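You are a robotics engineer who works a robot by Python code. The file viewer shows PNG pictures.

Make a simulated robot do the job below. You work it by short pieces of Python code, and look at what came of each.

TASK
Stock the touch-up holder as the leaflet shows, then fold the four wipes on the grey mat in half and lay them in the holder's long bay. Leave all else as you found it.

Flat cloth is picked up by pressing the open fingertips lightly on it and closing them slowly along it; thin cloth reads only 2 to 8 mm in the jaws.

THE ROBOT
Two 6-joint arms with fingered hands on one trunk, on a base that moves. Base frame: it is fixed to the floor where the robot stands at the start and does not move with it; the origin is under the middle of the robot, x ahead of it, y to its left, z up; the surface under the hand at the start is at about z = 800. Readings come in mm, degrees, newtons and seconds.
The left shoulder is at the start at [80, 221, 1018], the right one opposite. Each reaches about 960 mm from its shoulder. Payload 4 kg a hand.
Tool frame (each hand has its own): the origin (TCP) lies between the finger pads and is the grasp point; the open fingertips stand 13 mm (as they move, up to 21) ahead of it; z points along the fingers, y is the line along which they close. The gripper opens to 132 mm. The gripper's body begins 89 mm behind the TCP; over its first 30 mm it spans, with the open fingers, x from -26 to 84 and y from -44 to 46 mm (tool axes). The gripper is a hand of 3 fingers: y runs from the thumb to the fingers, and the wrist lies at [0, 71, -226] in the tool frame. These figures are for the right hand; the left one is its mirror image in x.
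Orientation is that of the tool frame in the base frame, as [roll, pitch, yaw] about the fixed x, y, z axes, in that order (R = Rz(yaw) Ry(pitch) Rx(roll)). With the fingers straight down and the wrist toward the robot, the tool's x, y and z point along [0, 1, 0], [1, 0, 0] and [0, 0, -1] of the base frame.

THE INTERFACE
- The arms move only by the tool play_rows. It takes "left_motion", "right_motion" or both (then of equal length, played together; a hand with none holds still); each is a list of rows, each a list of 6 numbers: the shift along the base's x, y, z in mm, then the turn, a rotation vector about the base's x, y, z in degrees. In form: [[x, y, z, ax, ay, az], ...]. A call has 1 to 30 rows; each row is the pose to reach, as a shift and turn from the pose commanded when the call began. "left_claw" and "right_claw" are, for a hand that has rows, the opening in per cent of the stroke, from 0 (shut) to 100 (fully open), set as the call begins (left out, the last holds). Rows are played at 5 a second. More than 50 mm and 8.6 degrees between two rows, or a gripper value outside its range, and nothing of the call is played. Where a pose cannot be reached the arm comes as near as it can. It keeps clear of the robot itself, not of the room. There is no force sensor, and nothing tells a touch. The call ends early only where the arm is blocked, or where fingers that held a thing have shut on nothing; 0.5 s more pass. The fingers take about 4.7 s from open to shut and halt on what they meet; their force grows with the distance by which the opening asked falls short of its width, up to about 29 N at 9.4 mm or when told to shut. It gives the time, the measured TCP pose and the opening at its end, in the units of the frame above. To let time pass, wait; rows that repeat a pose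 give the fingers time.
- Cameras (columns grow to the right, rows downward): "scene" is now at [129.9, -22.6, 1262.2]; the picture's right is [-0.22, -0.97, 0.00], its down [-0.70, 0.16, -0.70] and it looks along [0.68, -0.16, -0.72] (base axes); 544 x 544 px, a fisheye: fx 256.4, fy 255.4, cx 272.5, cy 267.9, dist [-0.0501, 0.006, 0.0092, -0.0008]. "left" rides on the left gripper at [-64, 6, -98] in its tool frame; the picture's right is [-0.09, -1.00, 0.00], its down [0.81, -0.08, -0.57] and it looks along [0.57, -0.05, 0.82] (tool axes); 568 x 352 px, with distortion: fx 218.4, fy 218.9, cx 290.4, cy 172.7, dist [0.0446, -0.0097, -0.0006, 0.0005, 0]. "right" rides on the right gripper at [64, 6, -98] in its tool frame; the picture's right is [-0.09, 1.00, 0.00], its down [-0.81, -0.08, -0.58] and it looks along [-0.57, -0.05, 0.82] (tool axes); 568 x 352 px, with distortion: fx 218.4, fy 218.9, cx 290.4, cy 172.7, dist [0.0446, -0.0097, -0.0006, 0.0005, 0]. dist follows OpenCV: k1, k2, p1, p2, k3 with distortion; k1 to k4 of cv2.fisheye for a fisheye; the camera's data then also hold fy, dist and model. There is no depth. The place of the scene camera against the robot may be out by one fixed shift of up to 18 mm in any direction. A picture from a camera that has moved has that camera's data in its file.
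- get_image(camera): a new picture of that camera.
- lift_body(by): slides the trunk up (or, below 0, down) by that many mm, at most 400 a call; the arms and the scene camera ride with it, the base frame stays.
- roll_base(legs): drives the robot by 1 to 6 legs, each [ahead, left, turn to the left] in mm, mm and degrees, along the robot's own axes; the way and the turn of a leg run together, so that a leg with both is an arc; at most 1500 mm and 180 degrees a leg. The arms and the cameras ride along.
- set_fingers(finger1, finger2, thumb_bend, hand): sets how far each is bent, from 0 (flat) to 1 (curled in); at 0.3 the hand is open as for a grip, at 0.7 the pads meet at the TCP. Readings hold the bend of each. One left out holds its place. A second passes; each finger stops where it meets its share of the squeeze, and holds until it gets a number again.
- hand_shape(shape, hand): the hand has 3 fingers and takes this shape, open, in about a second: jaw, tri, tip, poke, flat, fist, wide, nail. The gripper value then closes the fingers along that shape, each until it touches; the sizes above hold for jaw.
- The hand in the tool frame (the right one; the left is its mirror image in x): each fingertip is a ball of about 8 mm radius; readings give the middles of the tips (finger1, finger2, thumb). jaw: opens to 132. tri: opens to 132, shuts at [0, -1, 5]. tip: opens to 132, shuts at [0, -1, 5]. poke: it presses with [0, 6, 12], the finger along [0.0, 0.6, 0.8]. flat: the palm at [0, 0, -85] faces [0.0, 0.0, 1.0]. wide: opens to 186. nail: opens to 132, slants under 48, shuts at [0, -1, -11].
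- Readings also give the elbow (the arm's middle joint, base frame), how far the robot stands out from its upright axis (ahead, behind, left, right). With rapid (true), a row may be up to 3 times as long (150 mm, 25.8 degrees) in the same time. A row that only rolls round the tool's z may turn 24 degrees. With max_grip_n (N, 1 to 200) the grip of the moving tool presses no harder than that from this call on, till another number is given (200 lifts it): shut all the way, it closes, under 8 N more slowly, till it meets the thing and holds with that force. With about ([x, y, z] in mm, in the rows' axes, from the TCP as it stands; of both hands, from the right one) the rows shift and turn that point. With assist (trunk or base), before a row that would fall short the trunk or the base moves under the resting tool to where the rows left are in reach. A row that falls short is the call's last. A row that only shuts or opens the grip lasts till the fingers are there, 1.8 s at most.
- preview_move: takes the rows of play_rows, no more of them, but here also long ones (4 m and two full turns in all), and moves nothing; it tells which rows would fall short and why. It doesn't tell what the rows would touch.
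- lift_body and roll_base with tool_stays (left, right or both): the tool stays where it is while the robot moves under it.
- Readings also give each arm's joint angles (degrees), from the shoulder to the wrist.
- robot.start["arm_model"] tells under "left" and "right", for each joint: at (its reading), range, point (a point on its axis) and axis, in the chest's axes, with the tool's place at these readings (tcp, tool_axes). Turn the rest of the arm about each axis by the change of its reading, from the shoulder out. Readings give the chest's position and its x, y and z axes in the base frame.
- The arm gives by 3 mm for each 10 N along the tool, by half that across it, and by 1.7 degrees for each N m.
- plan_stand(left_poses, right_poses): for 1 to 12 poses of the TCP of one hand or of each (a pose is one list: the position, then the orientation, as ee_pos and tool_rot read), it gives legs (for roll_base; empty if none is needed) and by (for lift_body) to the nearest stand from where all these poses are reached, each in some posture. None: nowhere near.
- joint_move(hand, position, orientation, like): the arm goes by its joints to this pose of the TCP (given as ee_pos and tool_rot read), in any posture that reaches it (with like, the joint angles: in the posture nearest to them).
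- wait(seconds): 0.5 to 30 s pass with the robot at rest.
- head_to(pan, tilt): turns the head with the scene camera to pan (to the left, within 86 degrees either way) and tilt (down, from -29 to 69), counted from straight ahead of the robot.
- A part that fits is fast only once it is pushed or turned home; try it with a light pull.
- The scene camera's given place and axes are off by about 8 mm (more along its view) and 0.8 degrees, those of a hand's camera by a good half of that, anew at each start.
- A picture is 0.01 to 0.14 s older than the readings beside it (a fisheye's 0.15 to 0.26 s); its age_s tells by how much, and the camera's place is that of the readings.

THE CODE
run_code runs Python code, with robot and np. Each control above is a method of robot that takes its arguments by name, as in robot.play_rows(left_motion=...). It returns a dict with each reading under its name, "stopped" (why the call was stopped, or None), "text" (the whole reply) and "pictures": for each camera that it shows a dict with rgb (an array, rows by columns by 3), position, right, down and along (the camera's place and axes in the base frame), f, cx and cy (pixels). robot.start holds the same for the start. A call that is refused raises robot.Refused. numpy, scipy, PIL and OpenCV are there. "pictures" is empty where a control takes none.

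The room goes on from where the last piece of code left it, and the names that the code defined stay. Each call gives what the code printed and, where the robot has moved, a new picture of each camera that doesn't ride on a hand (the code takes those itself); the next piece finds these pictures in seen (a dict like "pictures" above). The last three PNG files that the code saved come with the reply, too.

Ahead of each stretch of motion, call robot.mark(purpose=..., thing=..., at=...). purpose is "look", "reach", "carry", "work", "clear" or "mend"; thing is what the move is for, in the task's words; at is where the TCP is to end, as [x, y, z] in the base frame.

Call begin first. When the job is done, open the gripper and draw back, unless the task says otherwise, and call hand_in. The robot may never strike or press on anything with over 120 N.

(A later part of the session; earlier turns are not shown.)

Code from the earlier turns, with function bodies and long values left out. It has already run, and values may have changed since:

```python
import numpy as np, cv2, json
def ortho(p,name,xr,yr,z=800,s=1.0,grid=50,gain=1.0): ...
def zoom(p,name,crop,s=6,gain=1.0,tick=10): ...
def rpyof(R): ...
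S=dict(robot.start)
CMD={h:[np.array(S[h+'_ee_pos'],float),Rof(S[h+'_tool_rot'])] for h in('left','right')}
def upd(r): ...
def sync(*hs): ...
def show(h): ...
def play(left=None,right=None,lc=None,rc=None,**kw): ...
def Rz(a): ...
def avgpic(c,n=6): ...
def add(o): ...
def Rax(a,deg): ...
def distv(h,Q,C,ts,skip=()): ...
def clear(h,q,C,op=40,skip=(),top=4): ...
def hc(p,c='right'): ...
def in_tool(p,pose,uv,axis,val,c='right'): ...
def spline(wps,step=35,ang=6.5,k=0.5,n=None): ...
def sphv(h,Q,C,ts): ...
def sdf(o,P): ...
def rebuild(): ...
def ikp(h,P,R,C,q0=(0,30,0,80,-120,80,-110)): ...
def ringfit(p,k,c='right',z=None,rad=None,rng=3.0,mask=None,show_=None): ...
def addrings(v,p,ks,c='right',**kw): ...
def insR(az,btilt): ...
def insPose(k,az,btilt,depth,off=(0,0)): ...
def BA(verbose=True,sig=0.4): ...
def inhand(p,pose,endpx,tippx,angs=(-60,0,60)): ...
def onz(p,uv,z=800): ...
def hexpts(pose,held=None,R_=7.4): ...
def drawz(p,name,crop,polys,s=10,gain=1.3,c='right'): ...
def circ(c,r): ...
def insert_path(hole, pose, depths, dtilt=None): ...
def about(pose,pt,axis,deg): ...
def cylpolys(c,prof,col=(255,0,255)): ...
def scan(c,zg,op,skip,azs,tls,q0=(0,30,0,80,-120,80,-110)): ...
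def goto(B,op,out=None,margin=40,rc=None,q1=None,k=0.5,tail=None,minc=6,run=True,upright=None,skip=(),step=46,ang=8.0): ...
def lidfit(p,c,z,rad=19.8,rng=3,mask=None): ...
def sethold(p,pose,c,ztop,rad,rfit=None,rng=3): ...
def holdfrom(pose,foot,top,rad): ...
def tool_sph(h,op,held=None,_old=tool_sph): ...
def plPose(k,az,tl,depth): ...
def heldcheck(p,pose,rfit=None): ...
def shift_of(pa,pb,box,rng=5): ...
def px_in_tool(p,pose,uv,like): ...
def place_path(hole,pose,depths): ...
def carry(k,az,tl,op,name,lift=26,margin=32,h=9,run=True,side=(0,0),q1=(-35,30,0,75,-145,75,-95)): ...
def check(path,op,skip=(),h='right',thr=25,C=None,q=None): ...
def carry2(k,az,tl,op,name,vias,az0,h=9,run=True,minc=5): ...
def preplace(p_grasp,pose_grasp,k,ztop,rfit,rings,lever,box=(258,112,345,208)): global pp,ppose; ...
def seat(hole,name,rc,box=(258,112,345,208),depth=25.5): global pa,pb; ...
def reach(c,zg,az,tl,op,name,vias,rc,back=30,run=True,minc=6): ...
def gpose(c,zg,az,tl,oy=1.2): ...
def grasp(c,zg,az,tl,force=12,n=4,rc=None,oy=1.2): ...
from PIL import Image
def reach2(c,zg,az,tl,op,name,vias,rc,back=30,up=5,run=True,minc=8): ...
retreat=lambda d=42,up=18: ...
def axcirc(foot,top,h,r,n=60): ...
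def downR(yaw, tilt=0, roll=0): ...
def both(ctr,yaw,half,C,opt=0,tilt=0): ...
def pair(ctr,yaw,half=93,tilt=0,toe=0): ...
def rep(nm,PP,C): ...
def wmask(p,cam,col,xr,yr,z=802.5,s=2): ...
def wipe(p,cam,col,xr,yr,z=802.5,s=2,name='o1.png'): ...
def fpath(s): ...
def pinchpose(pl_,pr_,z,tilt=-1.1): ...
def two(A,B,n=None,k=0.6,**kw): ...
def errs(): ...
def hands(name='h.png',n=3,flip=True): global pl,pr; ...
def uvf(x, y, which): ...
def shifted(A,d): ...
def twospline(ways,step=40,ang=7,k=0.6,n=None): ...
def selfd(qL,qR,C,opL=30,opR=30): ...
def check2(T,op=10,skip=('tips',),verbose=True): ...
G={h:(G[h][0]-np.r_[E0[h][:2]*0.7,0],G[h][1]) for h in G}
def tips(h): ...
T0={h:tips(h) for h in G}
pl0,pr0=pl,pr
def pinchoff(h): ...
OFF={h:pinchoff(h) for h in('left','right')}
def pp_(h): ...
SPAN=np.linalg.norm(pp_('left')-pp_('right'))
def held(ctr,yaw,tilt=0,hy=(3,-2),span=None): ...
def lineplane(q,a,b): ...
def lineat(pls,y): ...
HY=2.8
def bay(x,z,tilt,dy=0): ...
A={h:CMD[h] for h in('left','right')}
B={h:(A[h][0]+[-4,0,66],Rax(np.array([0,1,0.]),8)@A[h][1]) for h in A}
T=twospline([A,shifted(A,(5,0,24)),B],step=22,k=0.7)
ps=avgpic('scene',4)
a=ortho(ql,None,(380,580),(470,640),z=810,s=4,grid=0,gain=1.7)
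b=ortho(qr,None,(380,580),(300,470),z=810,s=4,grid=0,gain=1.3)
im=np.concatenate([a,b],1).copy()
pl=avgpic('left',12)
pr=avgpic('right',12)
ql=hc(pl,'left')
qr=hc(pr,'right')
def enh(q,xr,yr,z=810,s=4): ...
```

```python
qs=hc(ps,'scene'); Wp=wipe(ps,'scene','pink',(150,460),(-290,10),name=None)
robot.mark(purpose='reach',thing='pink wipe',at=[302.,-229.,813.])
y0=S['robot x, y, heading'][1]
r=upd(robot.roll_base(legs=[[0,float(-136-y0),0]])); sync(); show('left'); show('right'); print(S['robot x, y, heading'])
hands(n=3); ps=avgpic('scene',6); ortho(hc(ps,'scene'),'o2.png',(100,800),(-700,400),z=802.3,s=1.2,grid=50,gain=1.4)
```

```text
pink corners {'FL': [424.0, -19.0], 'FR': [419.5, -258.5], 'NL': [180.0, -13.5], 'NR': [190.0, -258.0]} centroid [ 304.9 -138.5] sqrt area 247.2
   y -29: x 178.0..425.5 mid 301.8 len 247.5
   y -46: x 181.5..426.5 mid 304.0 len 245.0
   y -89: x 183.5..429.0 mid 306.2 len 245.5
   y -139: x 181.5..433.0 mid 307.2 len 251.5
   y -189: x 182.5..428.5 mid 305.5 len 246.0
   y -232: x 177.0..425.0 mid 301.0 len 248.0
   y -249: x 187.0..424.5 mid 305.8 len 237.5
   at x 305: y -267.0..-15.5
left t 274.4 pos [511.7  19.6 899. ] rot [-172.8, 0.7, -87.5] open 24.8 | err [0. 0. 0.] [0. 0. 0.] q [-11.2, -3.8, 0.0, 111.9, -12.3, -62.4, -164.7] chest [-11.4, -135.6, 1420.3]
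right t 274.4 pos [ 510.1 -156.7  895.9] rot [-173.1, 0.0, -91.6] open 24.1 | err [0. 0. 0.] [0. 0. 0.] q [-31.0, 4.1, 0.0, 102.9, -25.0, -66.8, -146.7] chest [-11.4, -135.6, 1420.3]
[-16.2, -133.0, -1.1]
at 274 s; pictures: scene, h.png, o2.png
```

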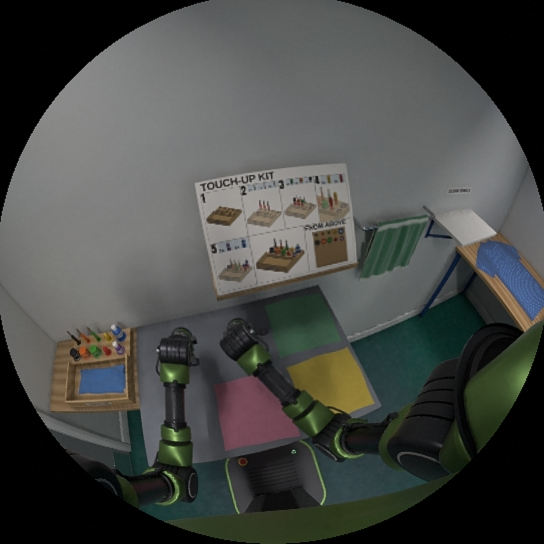

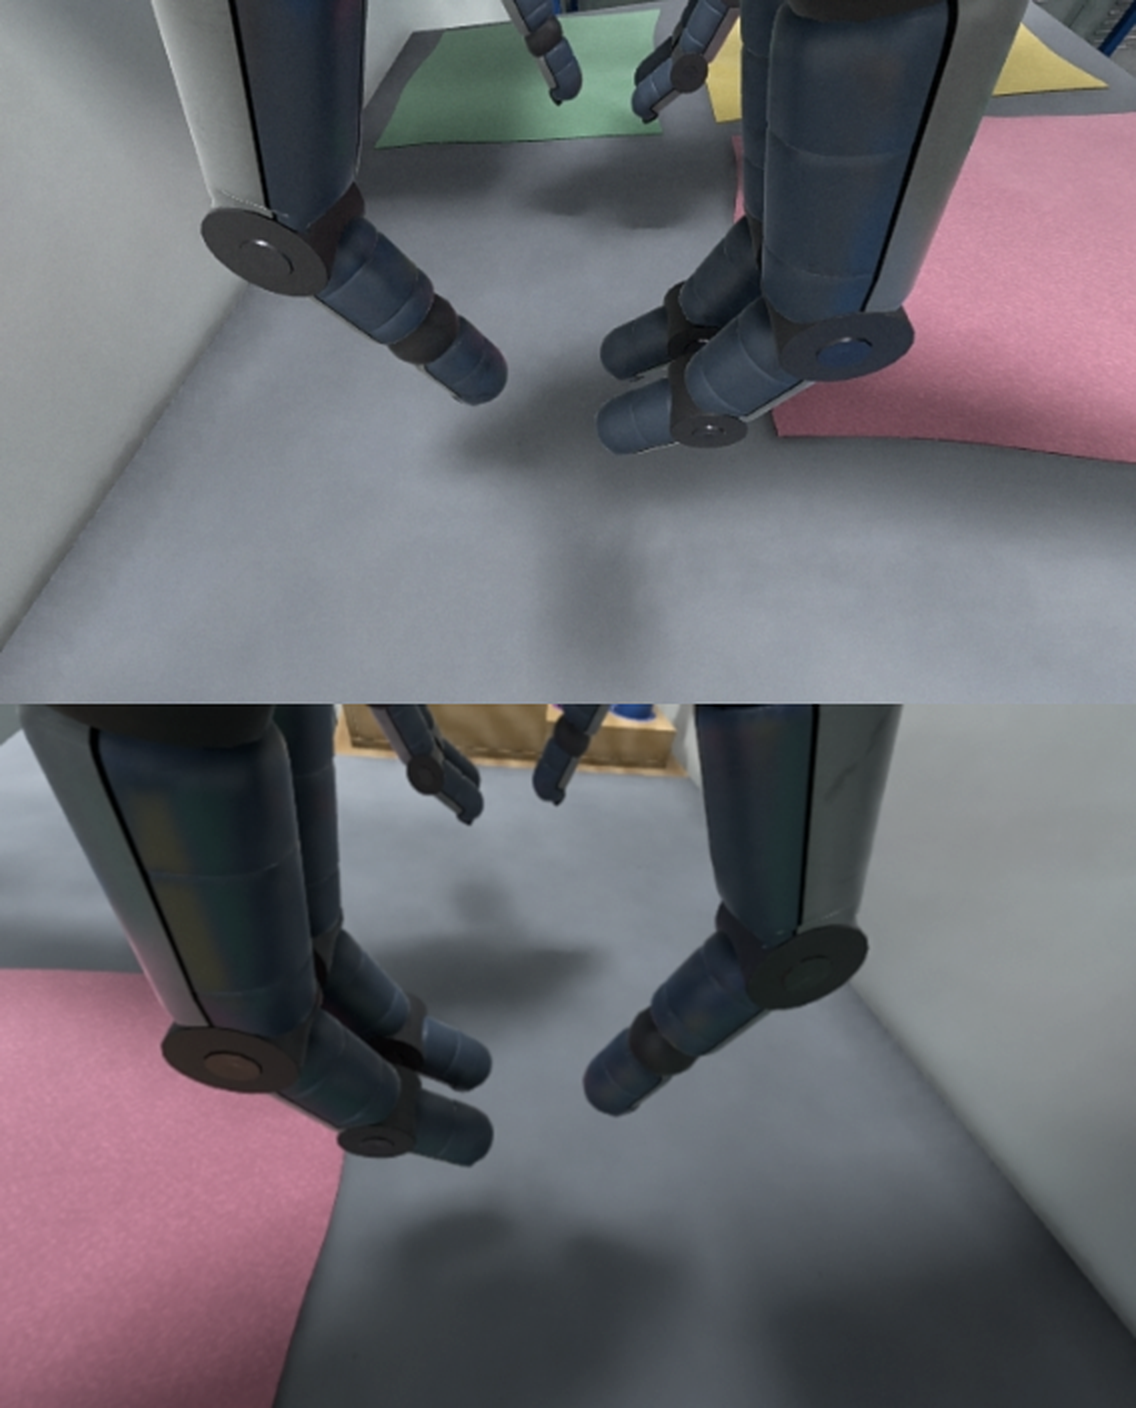

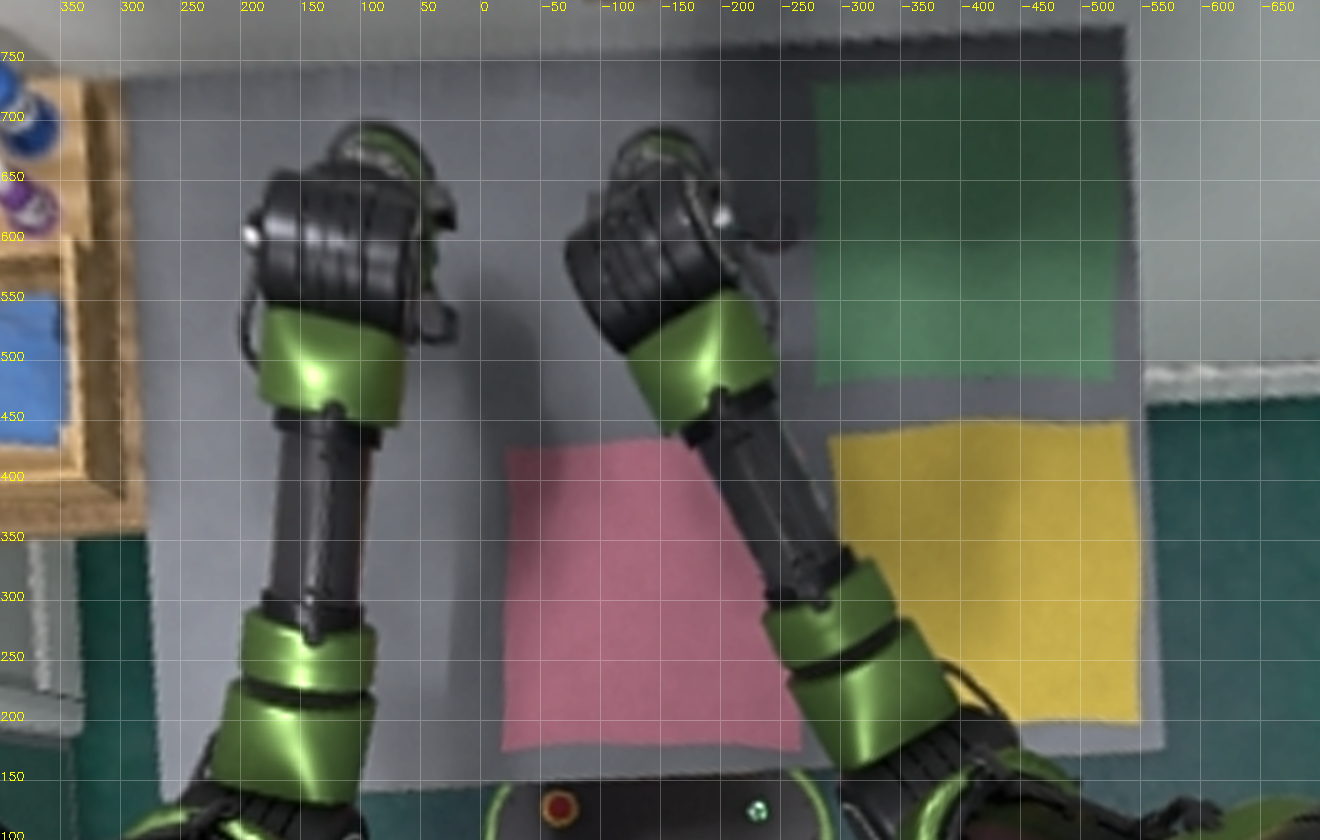

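```python
ql=hc(pl,'left'); print('FL',onz(ql,uvf(779,434.5,'left'),802.3))
A={h:CMD[h] for h in('left','right')}
PP=pair((302,-141,862),0,half=92)
T=twospline([A,pair((395,-108,893),0,half=90,tilt=3),PP],step=42,k=0.7)
robot.mark(purpose='reach',thing='pink wipe',at=[302.,-233.,813.])
if check2(T,op=45): r=play(left=T['left'],right=T['right'],lc=35,rc=35)
show('left'); show('right'); hands(n=3)
ql=hc(pl,'left'); qr=hc(pr,'right')
def both_ortho(xr,yr,z=802.3,s=3,name='o1.png',gain=1.4,grid=25):
    ym=(yr[0]+yr[1])/2
    ortho(hc(pl,'left'),'_a.tif',xr,(ym,yr[1]),z=z,s=s,grid=grid,gain=gain); ortho(hc(pr,'right'),'_b.tif',xr,(yr[0],ym),z=z,s=s,grid=grid,gain=gain)
    Image.fromarray(np.concatenate([np.array(Image.open('_a.tif')),np.array(Image.open('_b.tif'))],1)).save(name)
both_ortho((150,450),(-290,10))
```

```text
FL [[426.1 -14.2 802.3]]
left 8 rows; near: [] qmin [ -39.  -27.  114.  -26.  -69. -164.] qmax [ -12.   -5.  126.  -13.  -63. -137.] ikerr 0.0
right 8 rows; near: [] qmin [ -37.  -27.  105.  -25.  -71. -148.] qmax [ -31.    2.  126.  -23.  -68. -141.] ikerr 0.0
self (40, 'wrist', 'wrist')
preview ok
left t 277.3 pos [302.1 -47.5 861.9] rot [-180.0, -0.3, -90.1] open 46.1 | err [ 0.1  1.5 -0.1] [-0.3  0.  -0.1] q [-39.0, -26.5, 0.0, 126.1, -25.9, -68.7, -137.5] chest [-13.2, -131.4, 1420.3]
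right t 277.3 pos [ 301.9 -230.8  862.2] rot [-180.0, 0.0, -89.8] open 45.4 | err [-0.1  2.2  0.2] [ 0.  -0.   0.2] q [-36.9, -26.9, 0.0, 126.5, -24.2, -67.2, -141.1] chest [-13.2, -131.4, 1420.3]
at 277 s; pictures: scene, h.png, o1.png
```

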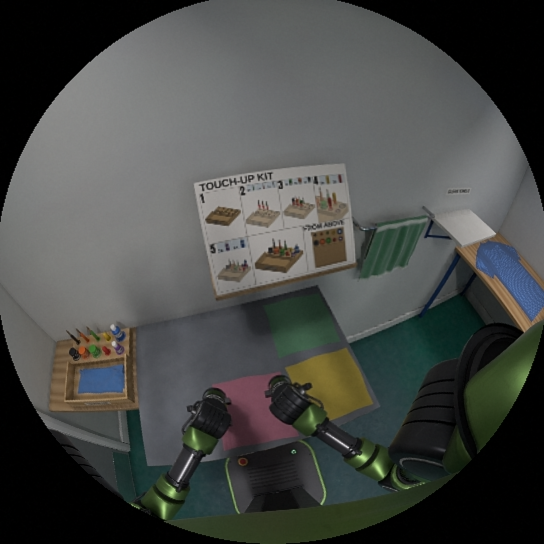

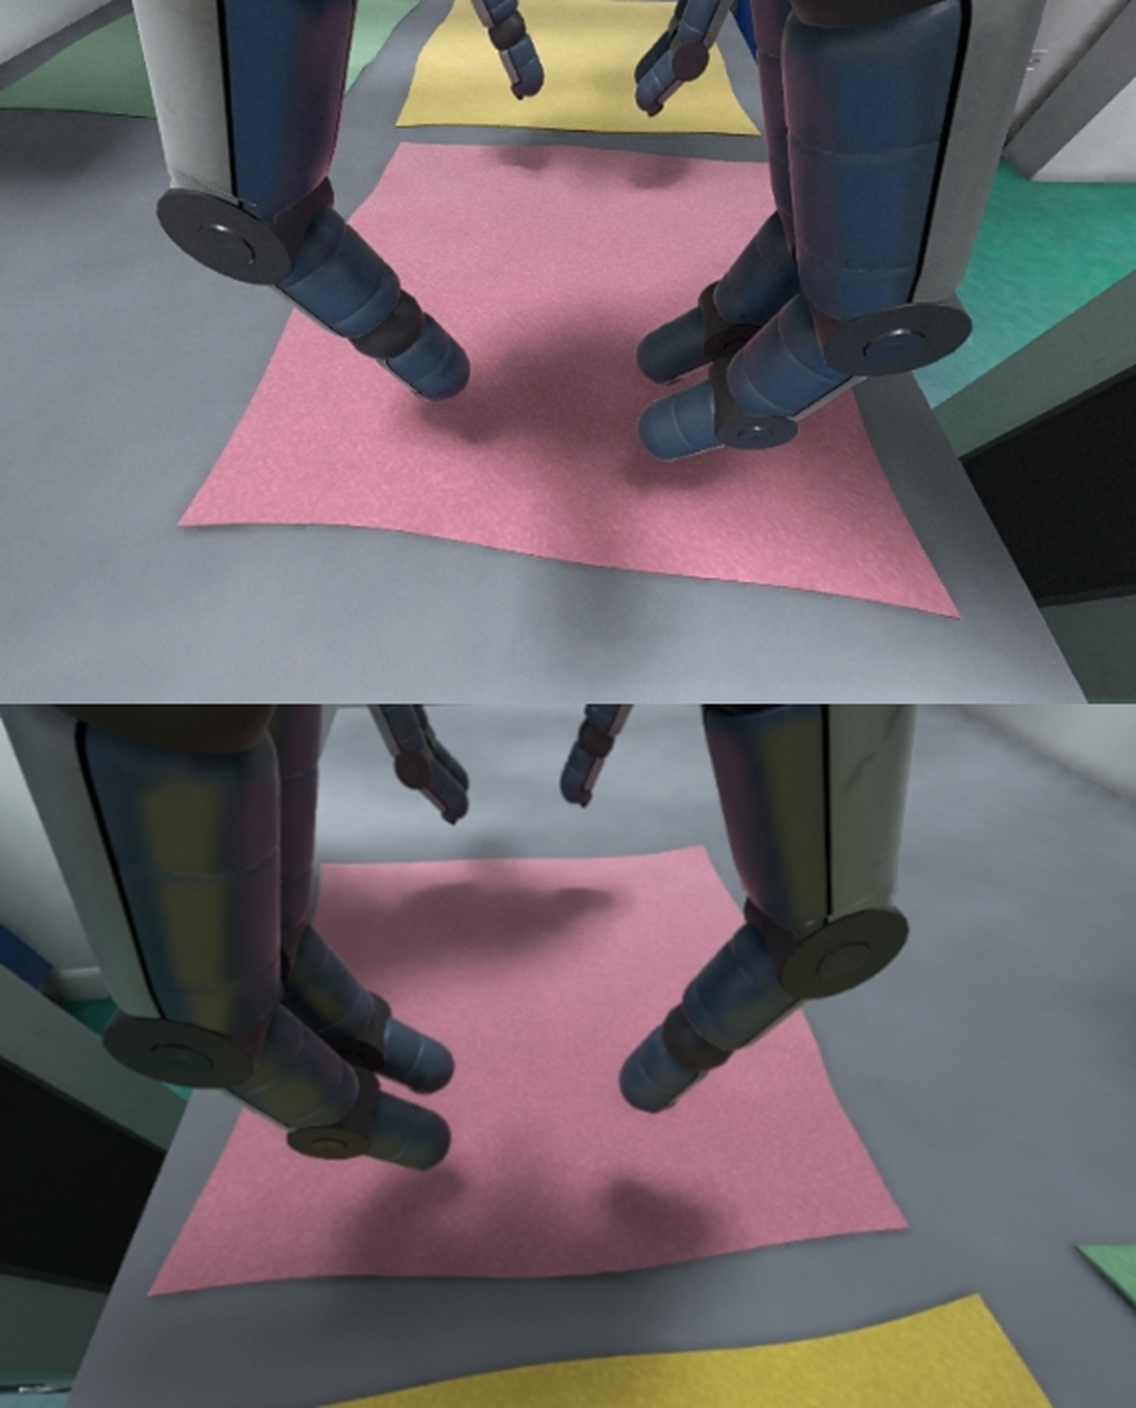

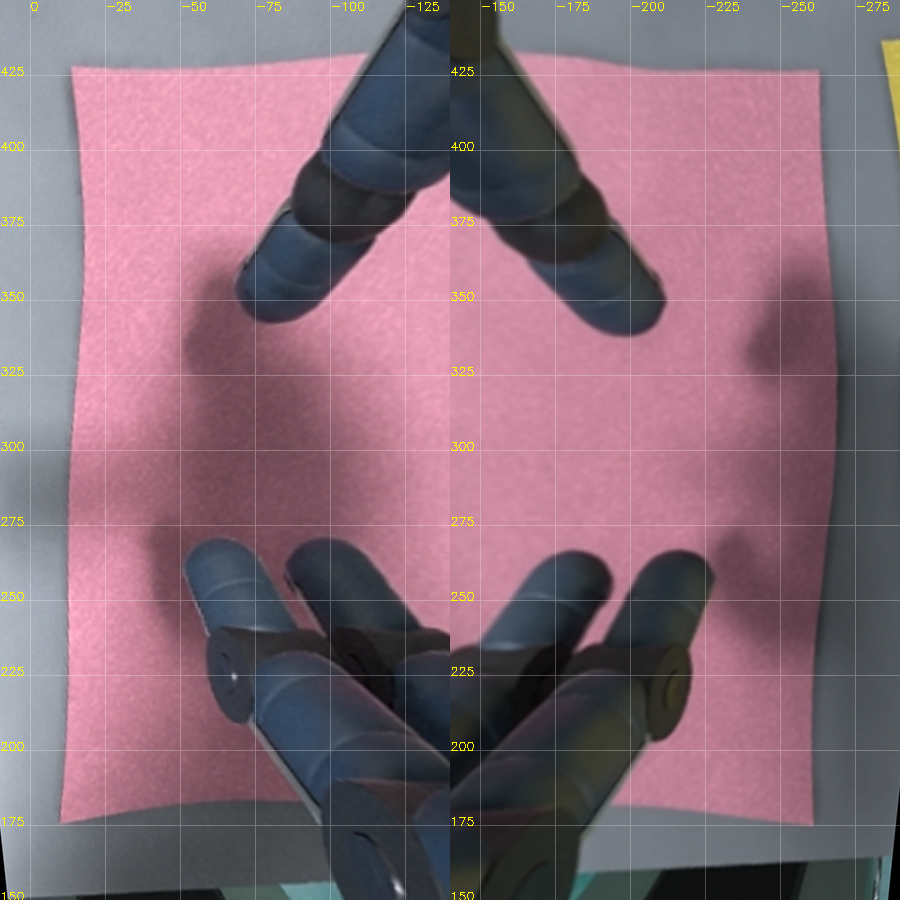

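```python
def press(pL,pR,z=811.8,yaw=None,n=6,op=35,name=''):
    global G,pl0,pr0,T0
    E0=errs(); d=np.array(pL,float)-pR; y_=np.degrees(np.arctan2(-d[0],d[1])); yw=yaw or (y_,y_)
    G={h:(np.r_[np.array(p,float)-E0[h][:2]*0.7-(Rz(y)@[0.5,0,0])[:2],z],downR(y,0)) for h,p,y in(('left',pL,yw[0]),('right',pR,yw[1]))}
    T=two({h:CMD[h] for h in G},G,n=n,k=1.0)
    robot.mark(purpose='reach',thing=name,at=list(map(float,G['right'][0])))
    if check2(T,op=46): r=play(left=T['left'],right=T['right'],lc=op,rc=op)
    show('left'); show('right'); pl0,pr0=avgpic('left',2),avgpic('right',2); T0={h:tips(h) for h in G}; print(T0)
def pinch(name):
    robot.mark(purpose='work',thing=name,at=list(map(float,G['right'][0])))
    r=play(left=[G['left']],right=[G['right']],lc=0,rc=0,max_grip_n=200); show('left'); show('right'); print(tips('left'),tips('right'),S['left_fingertips'],S['right_fingertips'])
    hands(n=2)
press((302.5,-45),(301,-233),name='pink wipe')
E=errs()
if min(E['left'][2],E['right'][2])>2.0: pinch('pink wipe')
both_ortho((150,450),(-290,10))
```

```text
left 6 rows; near: [] qmin [ -39.  -26.  118.  -27.  -69. -137.] qmax [ -39.  -26.  125.  -26.  -61. -134.] ikerr 0.0
right 6 rows; near: [] qmin [ -36.  -27.  118.  -26.  -66. -141.] qmax [ -36.  -27.  126.  -24.  -60. -137.] ikerr 0.1
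self (65, 'wrist', 'wrist')
preview ok
left t 278.9 pos [301.6 -44.4 814.3] rot [179.9, -0.2, -90.6] open 46.4 | err [-0.3  1.6  2.5] [-0.2  0.1 -0.1] q [-38.0, -26.6, 0.0, 118.1, -26.7, -61.1, -135.1] chest [-14.7, -131.5, 1420.8]
right t 278.9 pos [ 300.3 -231.9  814.6] rot [179.9, 0.0, -90.3] open 46.1 | err [-0.3  2.6  2.8] [0.  0.1 0.2] q [-36.8, -26.9, 0.0, 118.4, -25.9, -60.3, -137.0] chest [-14.7, -131.5, 1420.8]
{'left': array([[270.4, -31.9, 809.1],
       [270.3, -55.2, 809.1],
       [333.4, -45.2, 809.9]]), 'right': array([[ 269.5, -243.5,  809.5],
       [ 269.2, -219.4,  809.3],
       [ 332.2, -232.1,  809.4]])}
left t 281.9 pos [302.5 -44.5 812.9] rot [-179.9, -0.3, -90.6] open 10.4 | err [0.6 1.5 1.1] [-0.3 -0.1 -0.1] q [-38.1, -26.6, 0.0, 118.0, -26.9, -60.7, -134.8] chest [-13.9, -131.3, 1420.4]
right t 281.9 pos [ 300.5 -231.4  813.2] rot [179.9, 0.1, -90.4] open 9.4 | err [-0.1  3.1  1.4] [0.1 0.1 0.1] q [-36.9, -26.9, 0.0, 118.3, -26.0, -60.1, -136.7] chest [-13.9, -131.3, 1420.4]
[[288.8 -32.4 809.8]
 [289.9 -55.8 809.7]
 [299.6 -44.7 816.1]] [[ 281.  -243.8  810. ]
 [ 280.7 -219.1  810.1]
 [ 291.8 -231.3  815.6]] [[-12.0, 13.8, 3.0], [11.4, 12.5, 3.2], [0.2, 2.9, -3.2]] [[12.5, 19.4, 3.2], [-12.2, 19.9, 3.2], [0.0, 8.7, -2.4]]
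at 282 s; pictures: scene, h.png, o1.png
```

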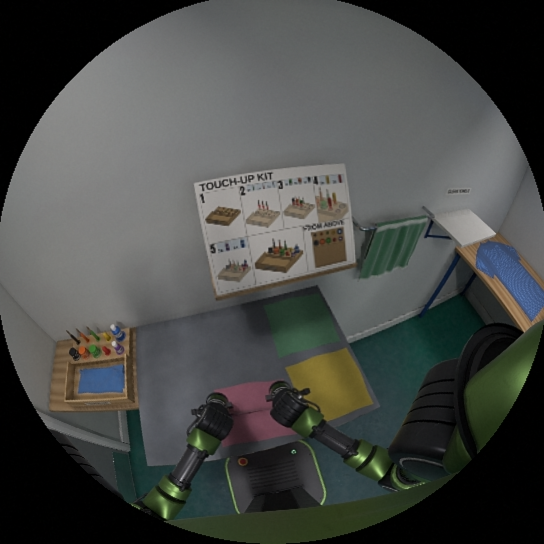

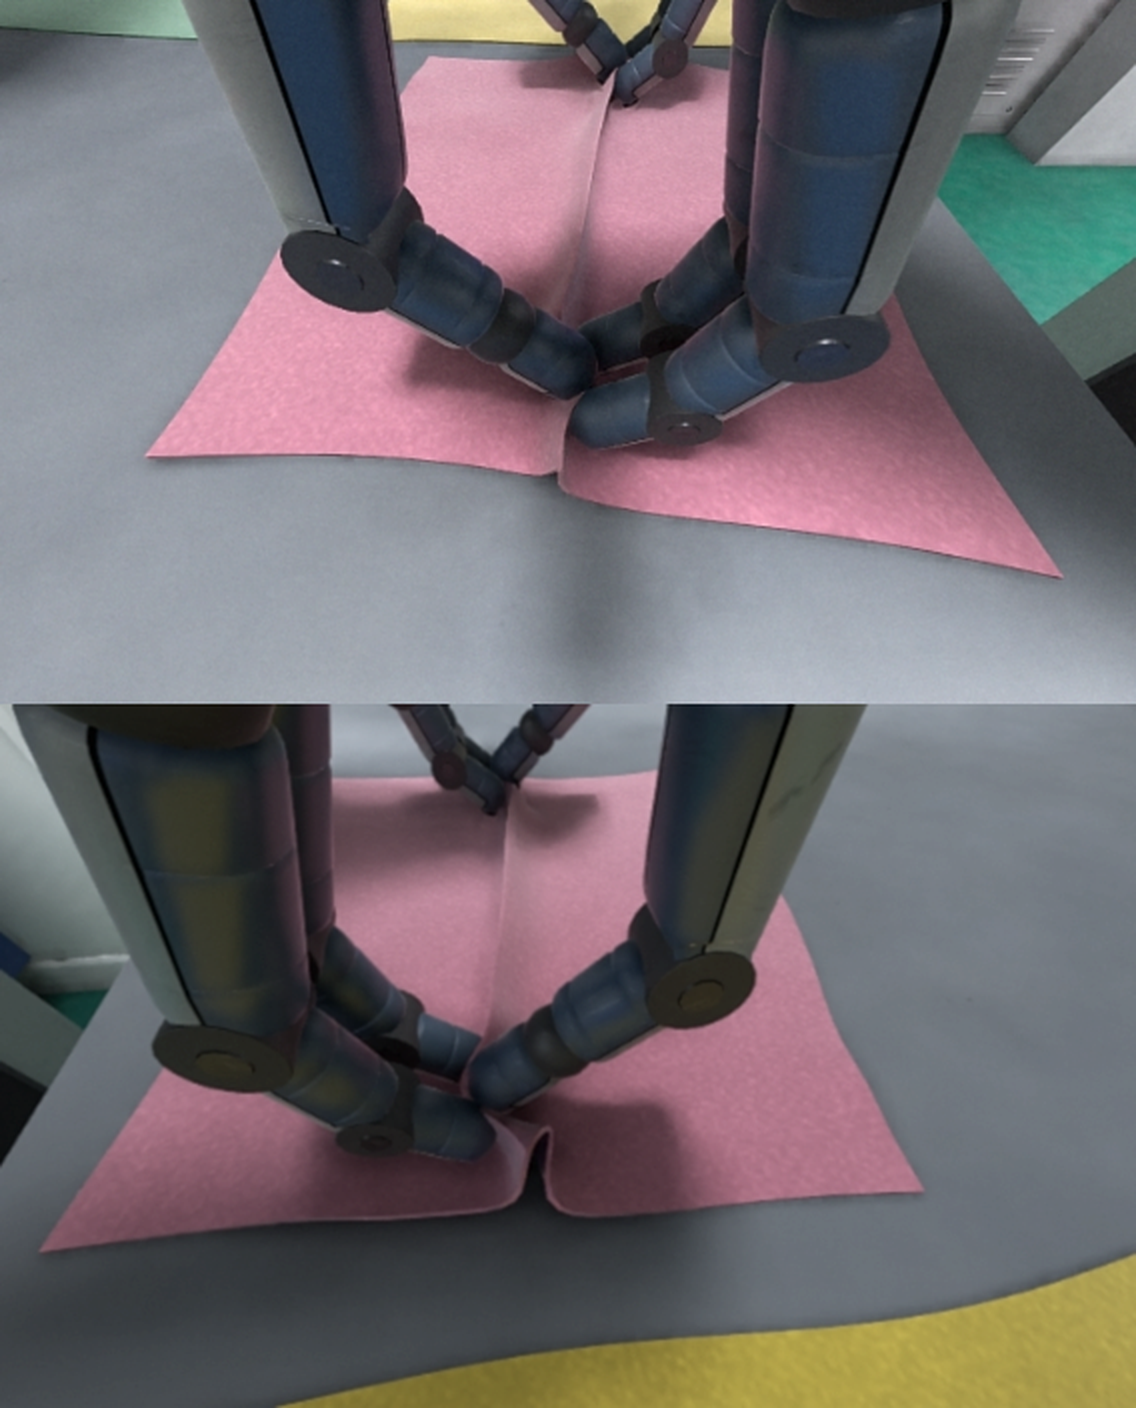

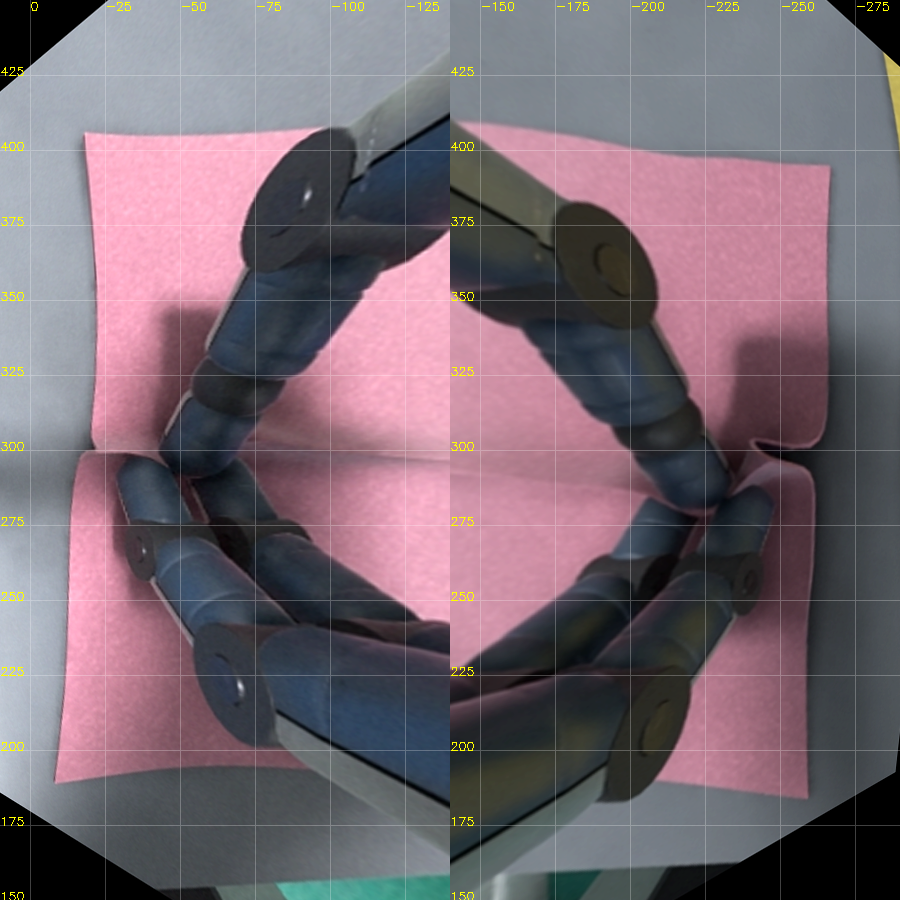

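```python
def liftoff(name):
    global OFF,SPAN
    A={h:CMD[h] for h in('left','right')}
    robot.mark(purpose='work',thing=name,at=list(map(float,A['right'][0]+[0,0,180])))
    zs=[814.5,817,821,828,837,847,856]
    T={h:[(np.r_[A[h][0][:2],z],A[h][1]) for z in zs] for h in A}
    r=play(left=T['left'],right=T['right']); show('left'); show('right'); print(S['left_fingertips'],S['right_fingertips'])
    OFF={h:pinchoff(h) for h in A}; SPAN=np.linalg.norm(pp_('left')-pp_('right')); print(OFF,SPAN)
    hands(n=1); return not r['stopped']
liftoff('pink wipe')
```

```text
left t 284.0 pos [301.8 -44.6 855.8] rot [-180.0, -0.3, -90.6] open 7.6 | err [-0.1  1.4 -0.2] [-0.3  0.  -0.1] q [-38.2, -26.9, 0.0, 125.4, -25.5, -67.2, -138.2] chest [-13.3, -131.4, 1420.3]
right t 284.0 pos [ 300.6 -231.7  856.1] rot [180.0, 0.0, -90.4] open 6.8 | err [0.  2.8 0.1] [0.  0.  0.1] q [-37.0, -27.2, 0.0, 125.6, -24.7, -66.5, -139.9] chest [-13.3, -131.4, 1420.3]
[[-11.9, 12.8, 3.1], [11.8, 12.8, 3.9], [0.7, 3.9, -1.9]] [[12.1, 18.4, 3.6], [-12.4, 18.8, 4.1], [-0.2, 8.6, -1.7]]
{'left': array([0. , 8.3, 0. ]), 'right': array([ 0. , 13.6,  0. ])} 188.5639976176856
at 284 s; pictures: scene, h.png
```

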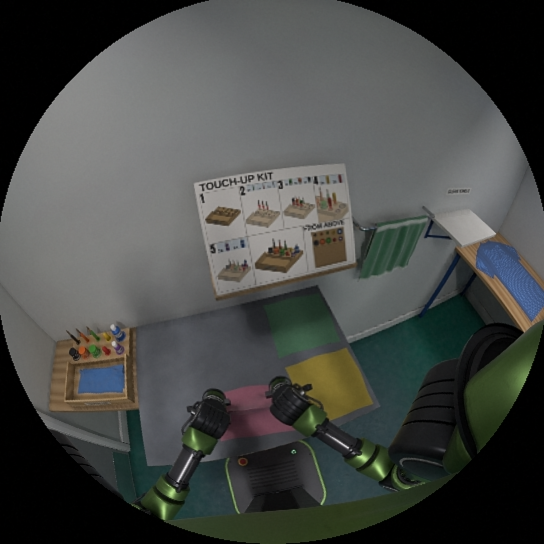

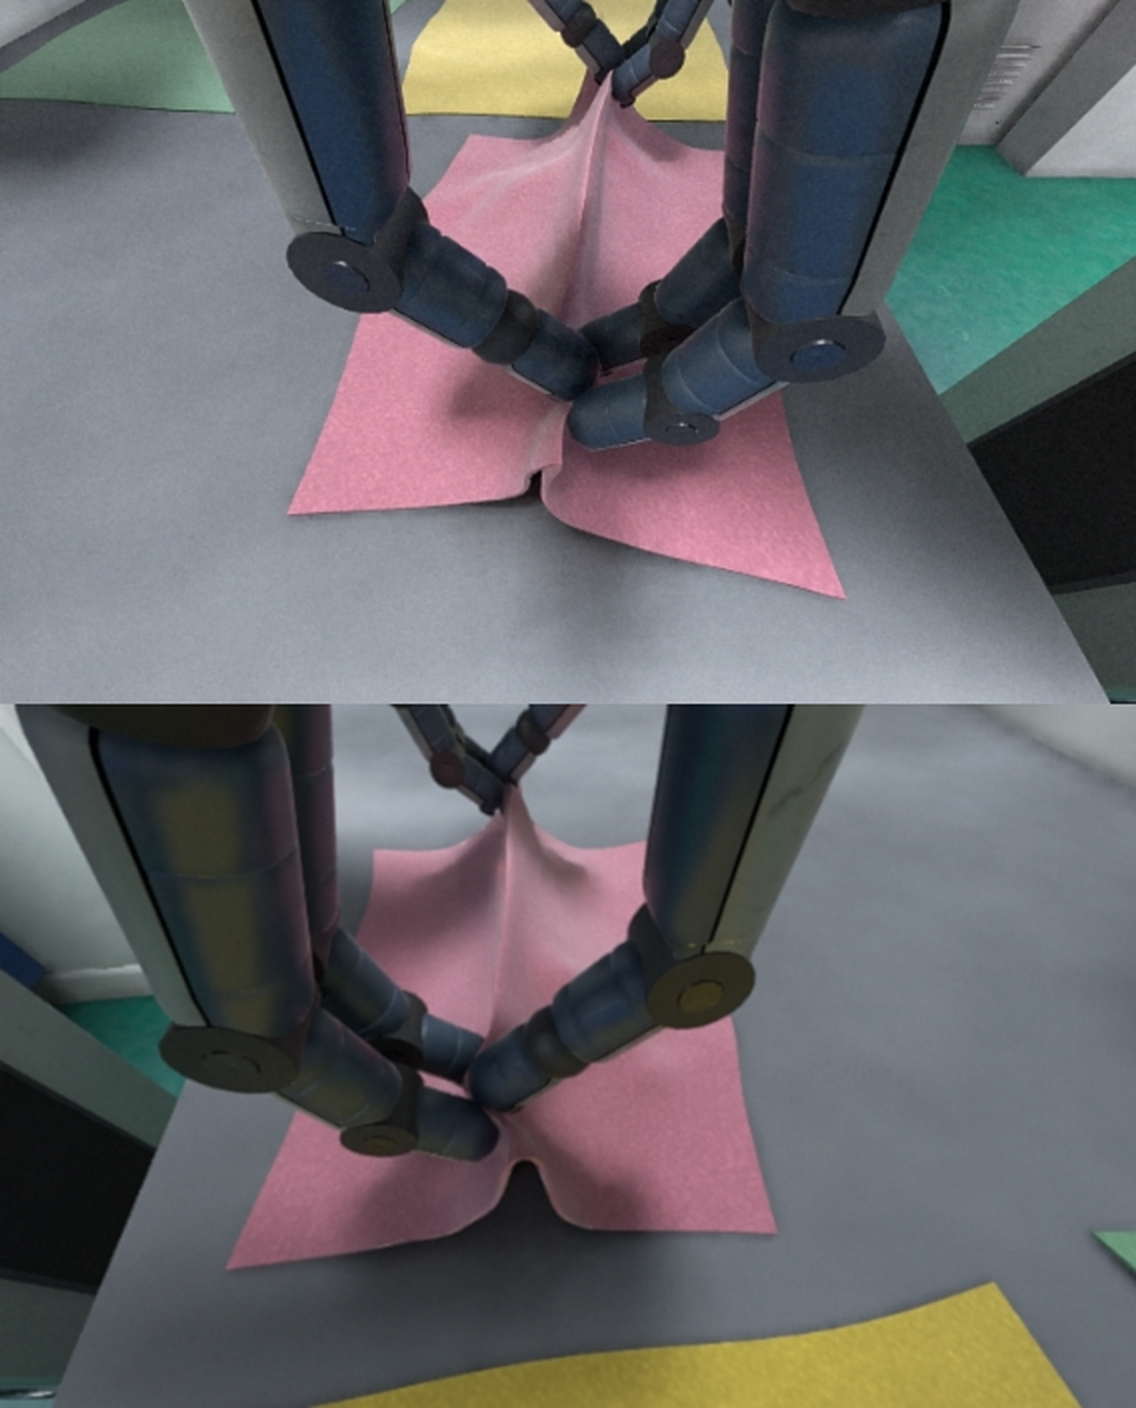

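```python
def tobay(name,vias=None,xc=328,zc=948):
    A={h:CMD[h] for h in('left','right')}; c0=(pp_('left')+pp_('right'))/2; d=pp_('left')-pp_('right'); y0=np.degrees(np.arctan2(-d[0],d[1]))
    bx,by,hd=S['robot x, y, heading']; h0=[rpyof(A[h][1])[2]+90 for h in A]
    end=held((xc+(bx+13),by+63,zc),HY+hd,0,(3+hd,-1+hd),SPAN)
    mid=vias or [held((c0[0]+4,c0[1]+10,905),y0+.5,0,(h0[0]+.5,h0[1]),SPAN)]
    T=twospline([A]+mid+[end],step=26,k=0.7)
    print(np.round([np.linalg.norm(a[0]+a[1]@OFF['left']-b[0]-b[1]@OFF['right']) for a,b in zip(T['left'],T['right'])],1))
    robot.mark(purpose='work',thing=name,at=list(map(float,T['right'][-1][0])))
    if not check2(T): return False
    r=play(left=T['left'],right=T['right']); show('left'); show('right')
    if r['stopped']: return False
    hands('h0.png',n=1)
    if min(S['left_opening'],S['right_opening'])<1.5: return False
    robot.mark(purpose='carry',thing=name,at=[520.,380.,835.])
    v=Rz(-hd)@[-13-bx,402-by,0]
    r=upd(robot.roll_base(legs=[[float(v[0]),float(v[1]),float(-hd)]])); sync(); show('left'); show('right'); print(S['robot x, y, heading'],pp_('left'),pp_('right'))
    hands(n=2); return not r['stopped']
print(tobay('pink wipe'))
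```

```text
[188.5 188.3 188.1 187.8 187.8 188.1 188.4 188.6]
left 8 rows; near: [] qmin [ -39.  -26.  126.  -26.  -77. -160.] qmax [ -18.  -25.  140.  -14.  -69. -138.] ikerr 0.0
right 8 rows; near: [] qmin [ -43.  -27.  127.  -27.  -88. -143.] qmax [ -36.  -11.  133.  -24.  -68. -141.] ikerr 0.0
self (58, 'wrist', 'wrist')
preview ok
left t 286.8 pos [331.1  26.6 947.6] rot [179.9, -0.4, -88.2] open 7.6 | err [ 0.8  2.1 -0.4] [-0.4  0.1 -0.1] q [-17.4, -25.3, 0.0, 140.0, -12.7, -76.7, -161.2] chest [-12.8, -130.9, 1420.3]
right t 286.8 pos [ 341.7 -161.6  948.1] rot [-179.8, 0.0, -91.9] open 6.5 | err [0.5 3.1 0.1] [-0.  -0.2  0.2] q [-43.9, -11.3, 0.0, 129.6, -27.2, -87.7, -141.4] chest [-12.8, -130.9, 1420.3]
left t 290.6 pos [329.8 557.  947.6] rot [179.9, -0.3, -87.9] open 7.6 | err [0. 0. 0.] [0. 0. 0.] q [-17.5, -25.3, 0.0, 140.0, -12.8, -76.7, -161.2] chest [-13.3, 397.1, 1420.3]
right t 290.6 pos [341.1 368.9 947.8] rot [180.0, -0.2, -91.7] open 6.5 | err [0. 0. 0.] [0. 0. 0.] q [-44.1, -11.1, 0.0, 129.4, -27.4, -88.0, -141.4] chest [-13.3, 397.1, 1420.3]
[-17.8, 398.0, -0.6] [321.5 556.7 947.6] [327.5 369.3 947.8]
True
at 291 s; pictures: scene, h0.png, h.png
```

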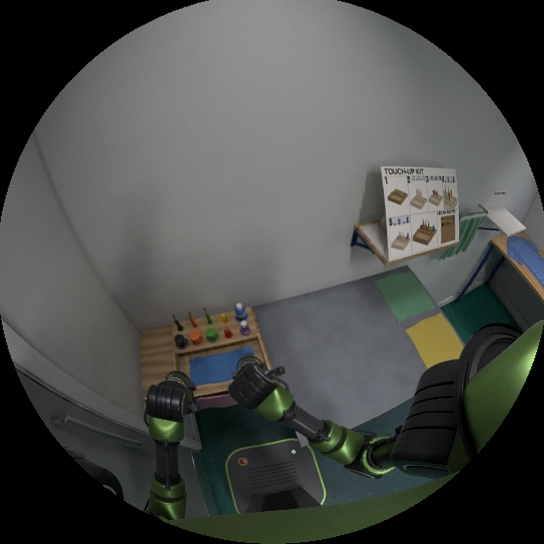

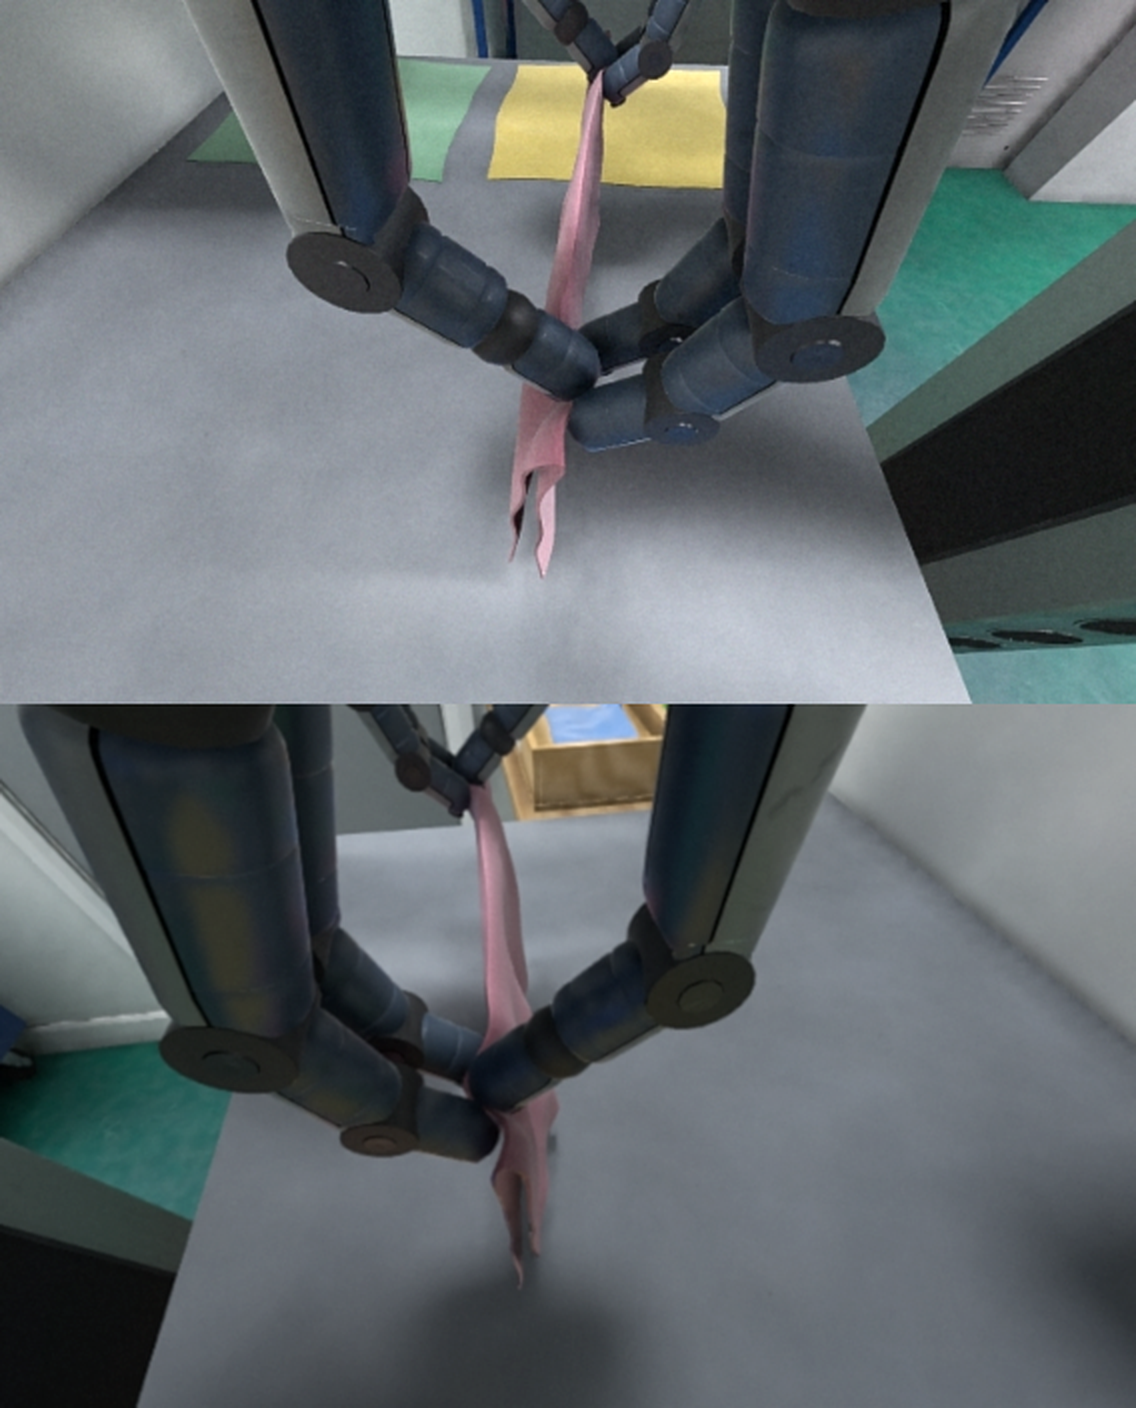

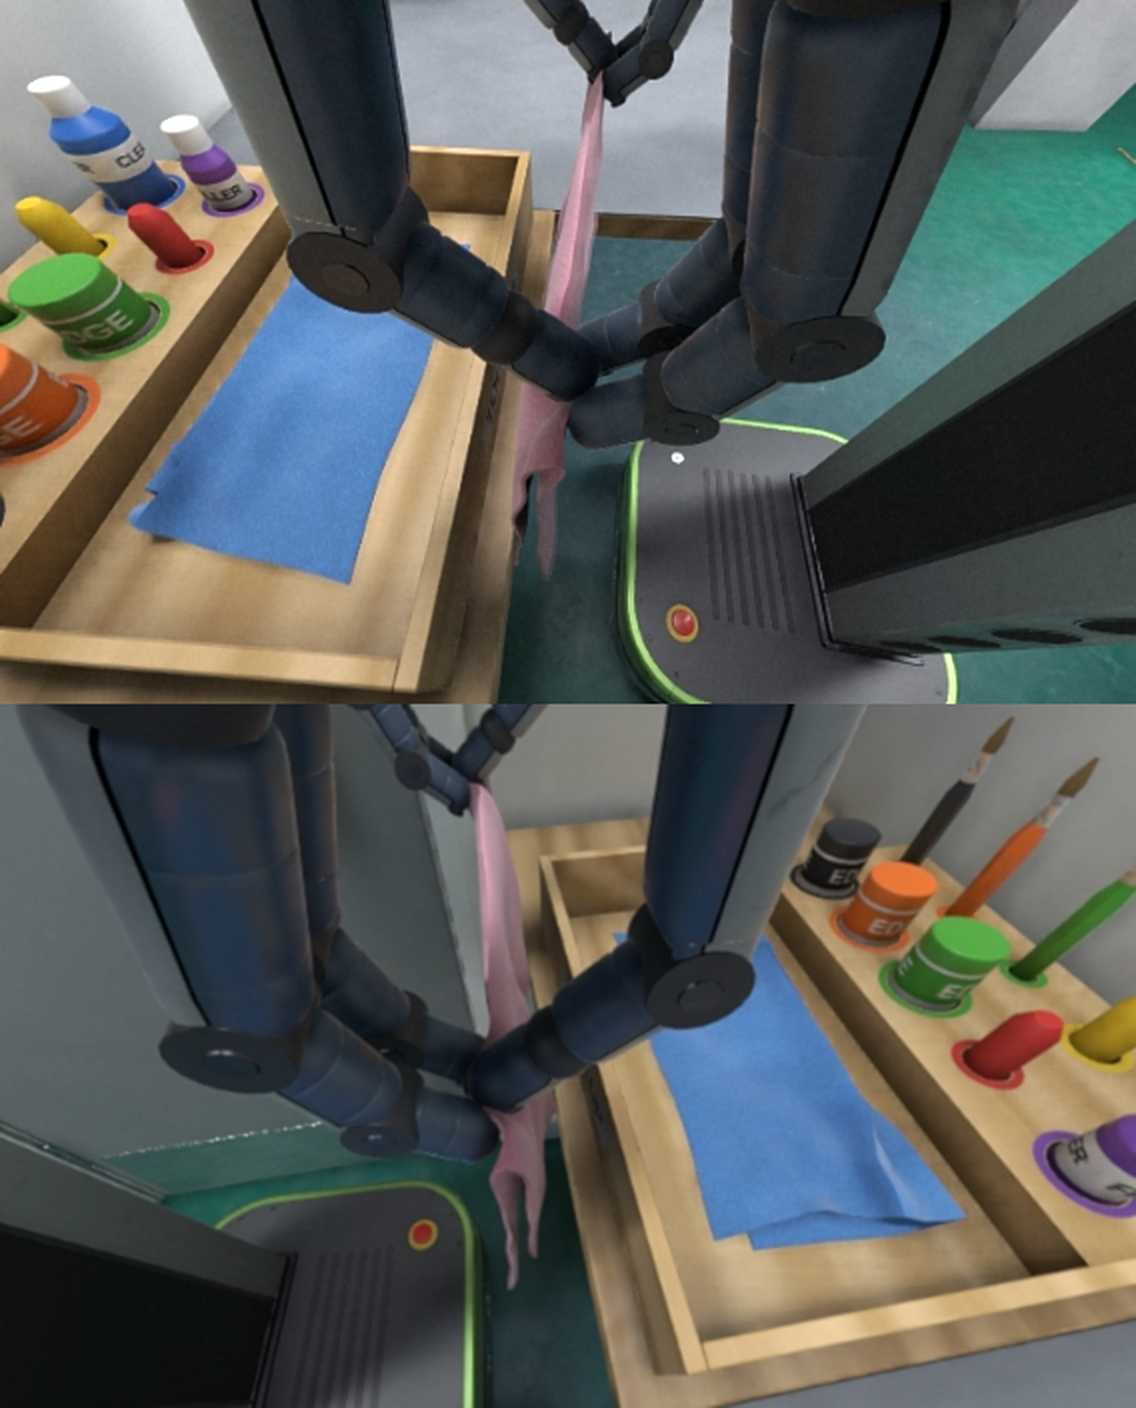

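```python
print('NL',onz(hc(pl,'left'),uvf(398,660,'left'),859),'NR',onz(hc(pr,'right'),uvf(703,1340,'right'),859))
def bay(x,z,tilt,dy=0): return held((x,470.5+dy+(x-450)*np.tan(np.radians(HY)),z),HY,tilt,(3,-1),SPAN)
def lay(name,xe,ze,dy=0,run=True):
    A={h:CMD[h] for h in('left','right')}
    W=[A,bay(358,912,4,dy),bay(405,892,9,dy),bay(455,873,14,dy),bay(xe-26,ze+11,15,dy),bay(xe,ze,15,dy)]
    T=twospline(W,step=23,k=0.55)
    print(np.round([p+R@OFF['right'] for p,R in T['right']]).tolist())
    robot.mark(purpose='carry',thing=name,at=list(map(float,T['right'][-1][0])))
    if check2(T,op=12,skip=('tips','side','hfloor')) and run: r=play(left=T['left'],right=T['right'])
    show('left'); show('right'); hands(n=2)
lay('pink wipe',520,835)
```

```text
NL [[375.3 625.2 859. ]] NR [[392.5 310.  859. ]]
[[333.0, 370.0, 941.0], [341.0, 370.0, 932.0], [352.0, 371.0, 921.0], [366.0, 372.0, 910.0], [383.0, 373.0, 901.0], [403.0, 374.0, 894.0], [423.0, 375.0, 888.0], [444.0, 376.0, 881.0], [462.0, 377.0, 871.0], [478.0, 377.0, 860.0], [492.0, 378.0, 850.0], [505.0, 379.0, 843.0], [516.0, 379.0, 838.0], [525.0, 380.0, 835.0]]
left 14 rows; near: [(5, 23, 'hfront', 'f1'), (12, 21, 'hblock', 'thumb'), (13, 12, 'hblock', 'thumb')] qmin [ -17.  -25.  102.  -17.  -75. -161.] qmax [  -9.   -7.  138.  -13.  -42. -160.] ikerr 0.0
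right 14 rows; near: [(12, 17, 'hblock', 'thumb'), (13, 8, 'hblock', 'thumb')] qmin [ -44.  -11.   91.  -35.  -86. -141.] qmax [ -31.    3.  128.  -27.  -50. -136.] ikerr 0.0
self (56, 'wrist', 'wrist')
preview ok
left t 294.7 pos [523.3 569.1 836.8] rot [-165.2, -0.2, -87.0] open 7.6 | err [-0.1  0.6 -0.4] [-0.2  0.2 -0. ] q [-9.2, -7.5, 0.0, 102.8, -15.4, -42.1, -161.0] chest [-11.8, 399.0, 1420.3]
right t 294.7 pos [537.6 380.9 838.4] rot [-165.2, -0.3, -91.2] open 6.5 | err [-0.1  1.4 -0.1] [-0.3  0.2 -0.2] q [-31.4, 3.2, 0.0, 91.6, -34.7, -50.1, -136.4] chest [-11.8, 399.0, 1420.3]
at 295 s; pictures: scene, h.png
```

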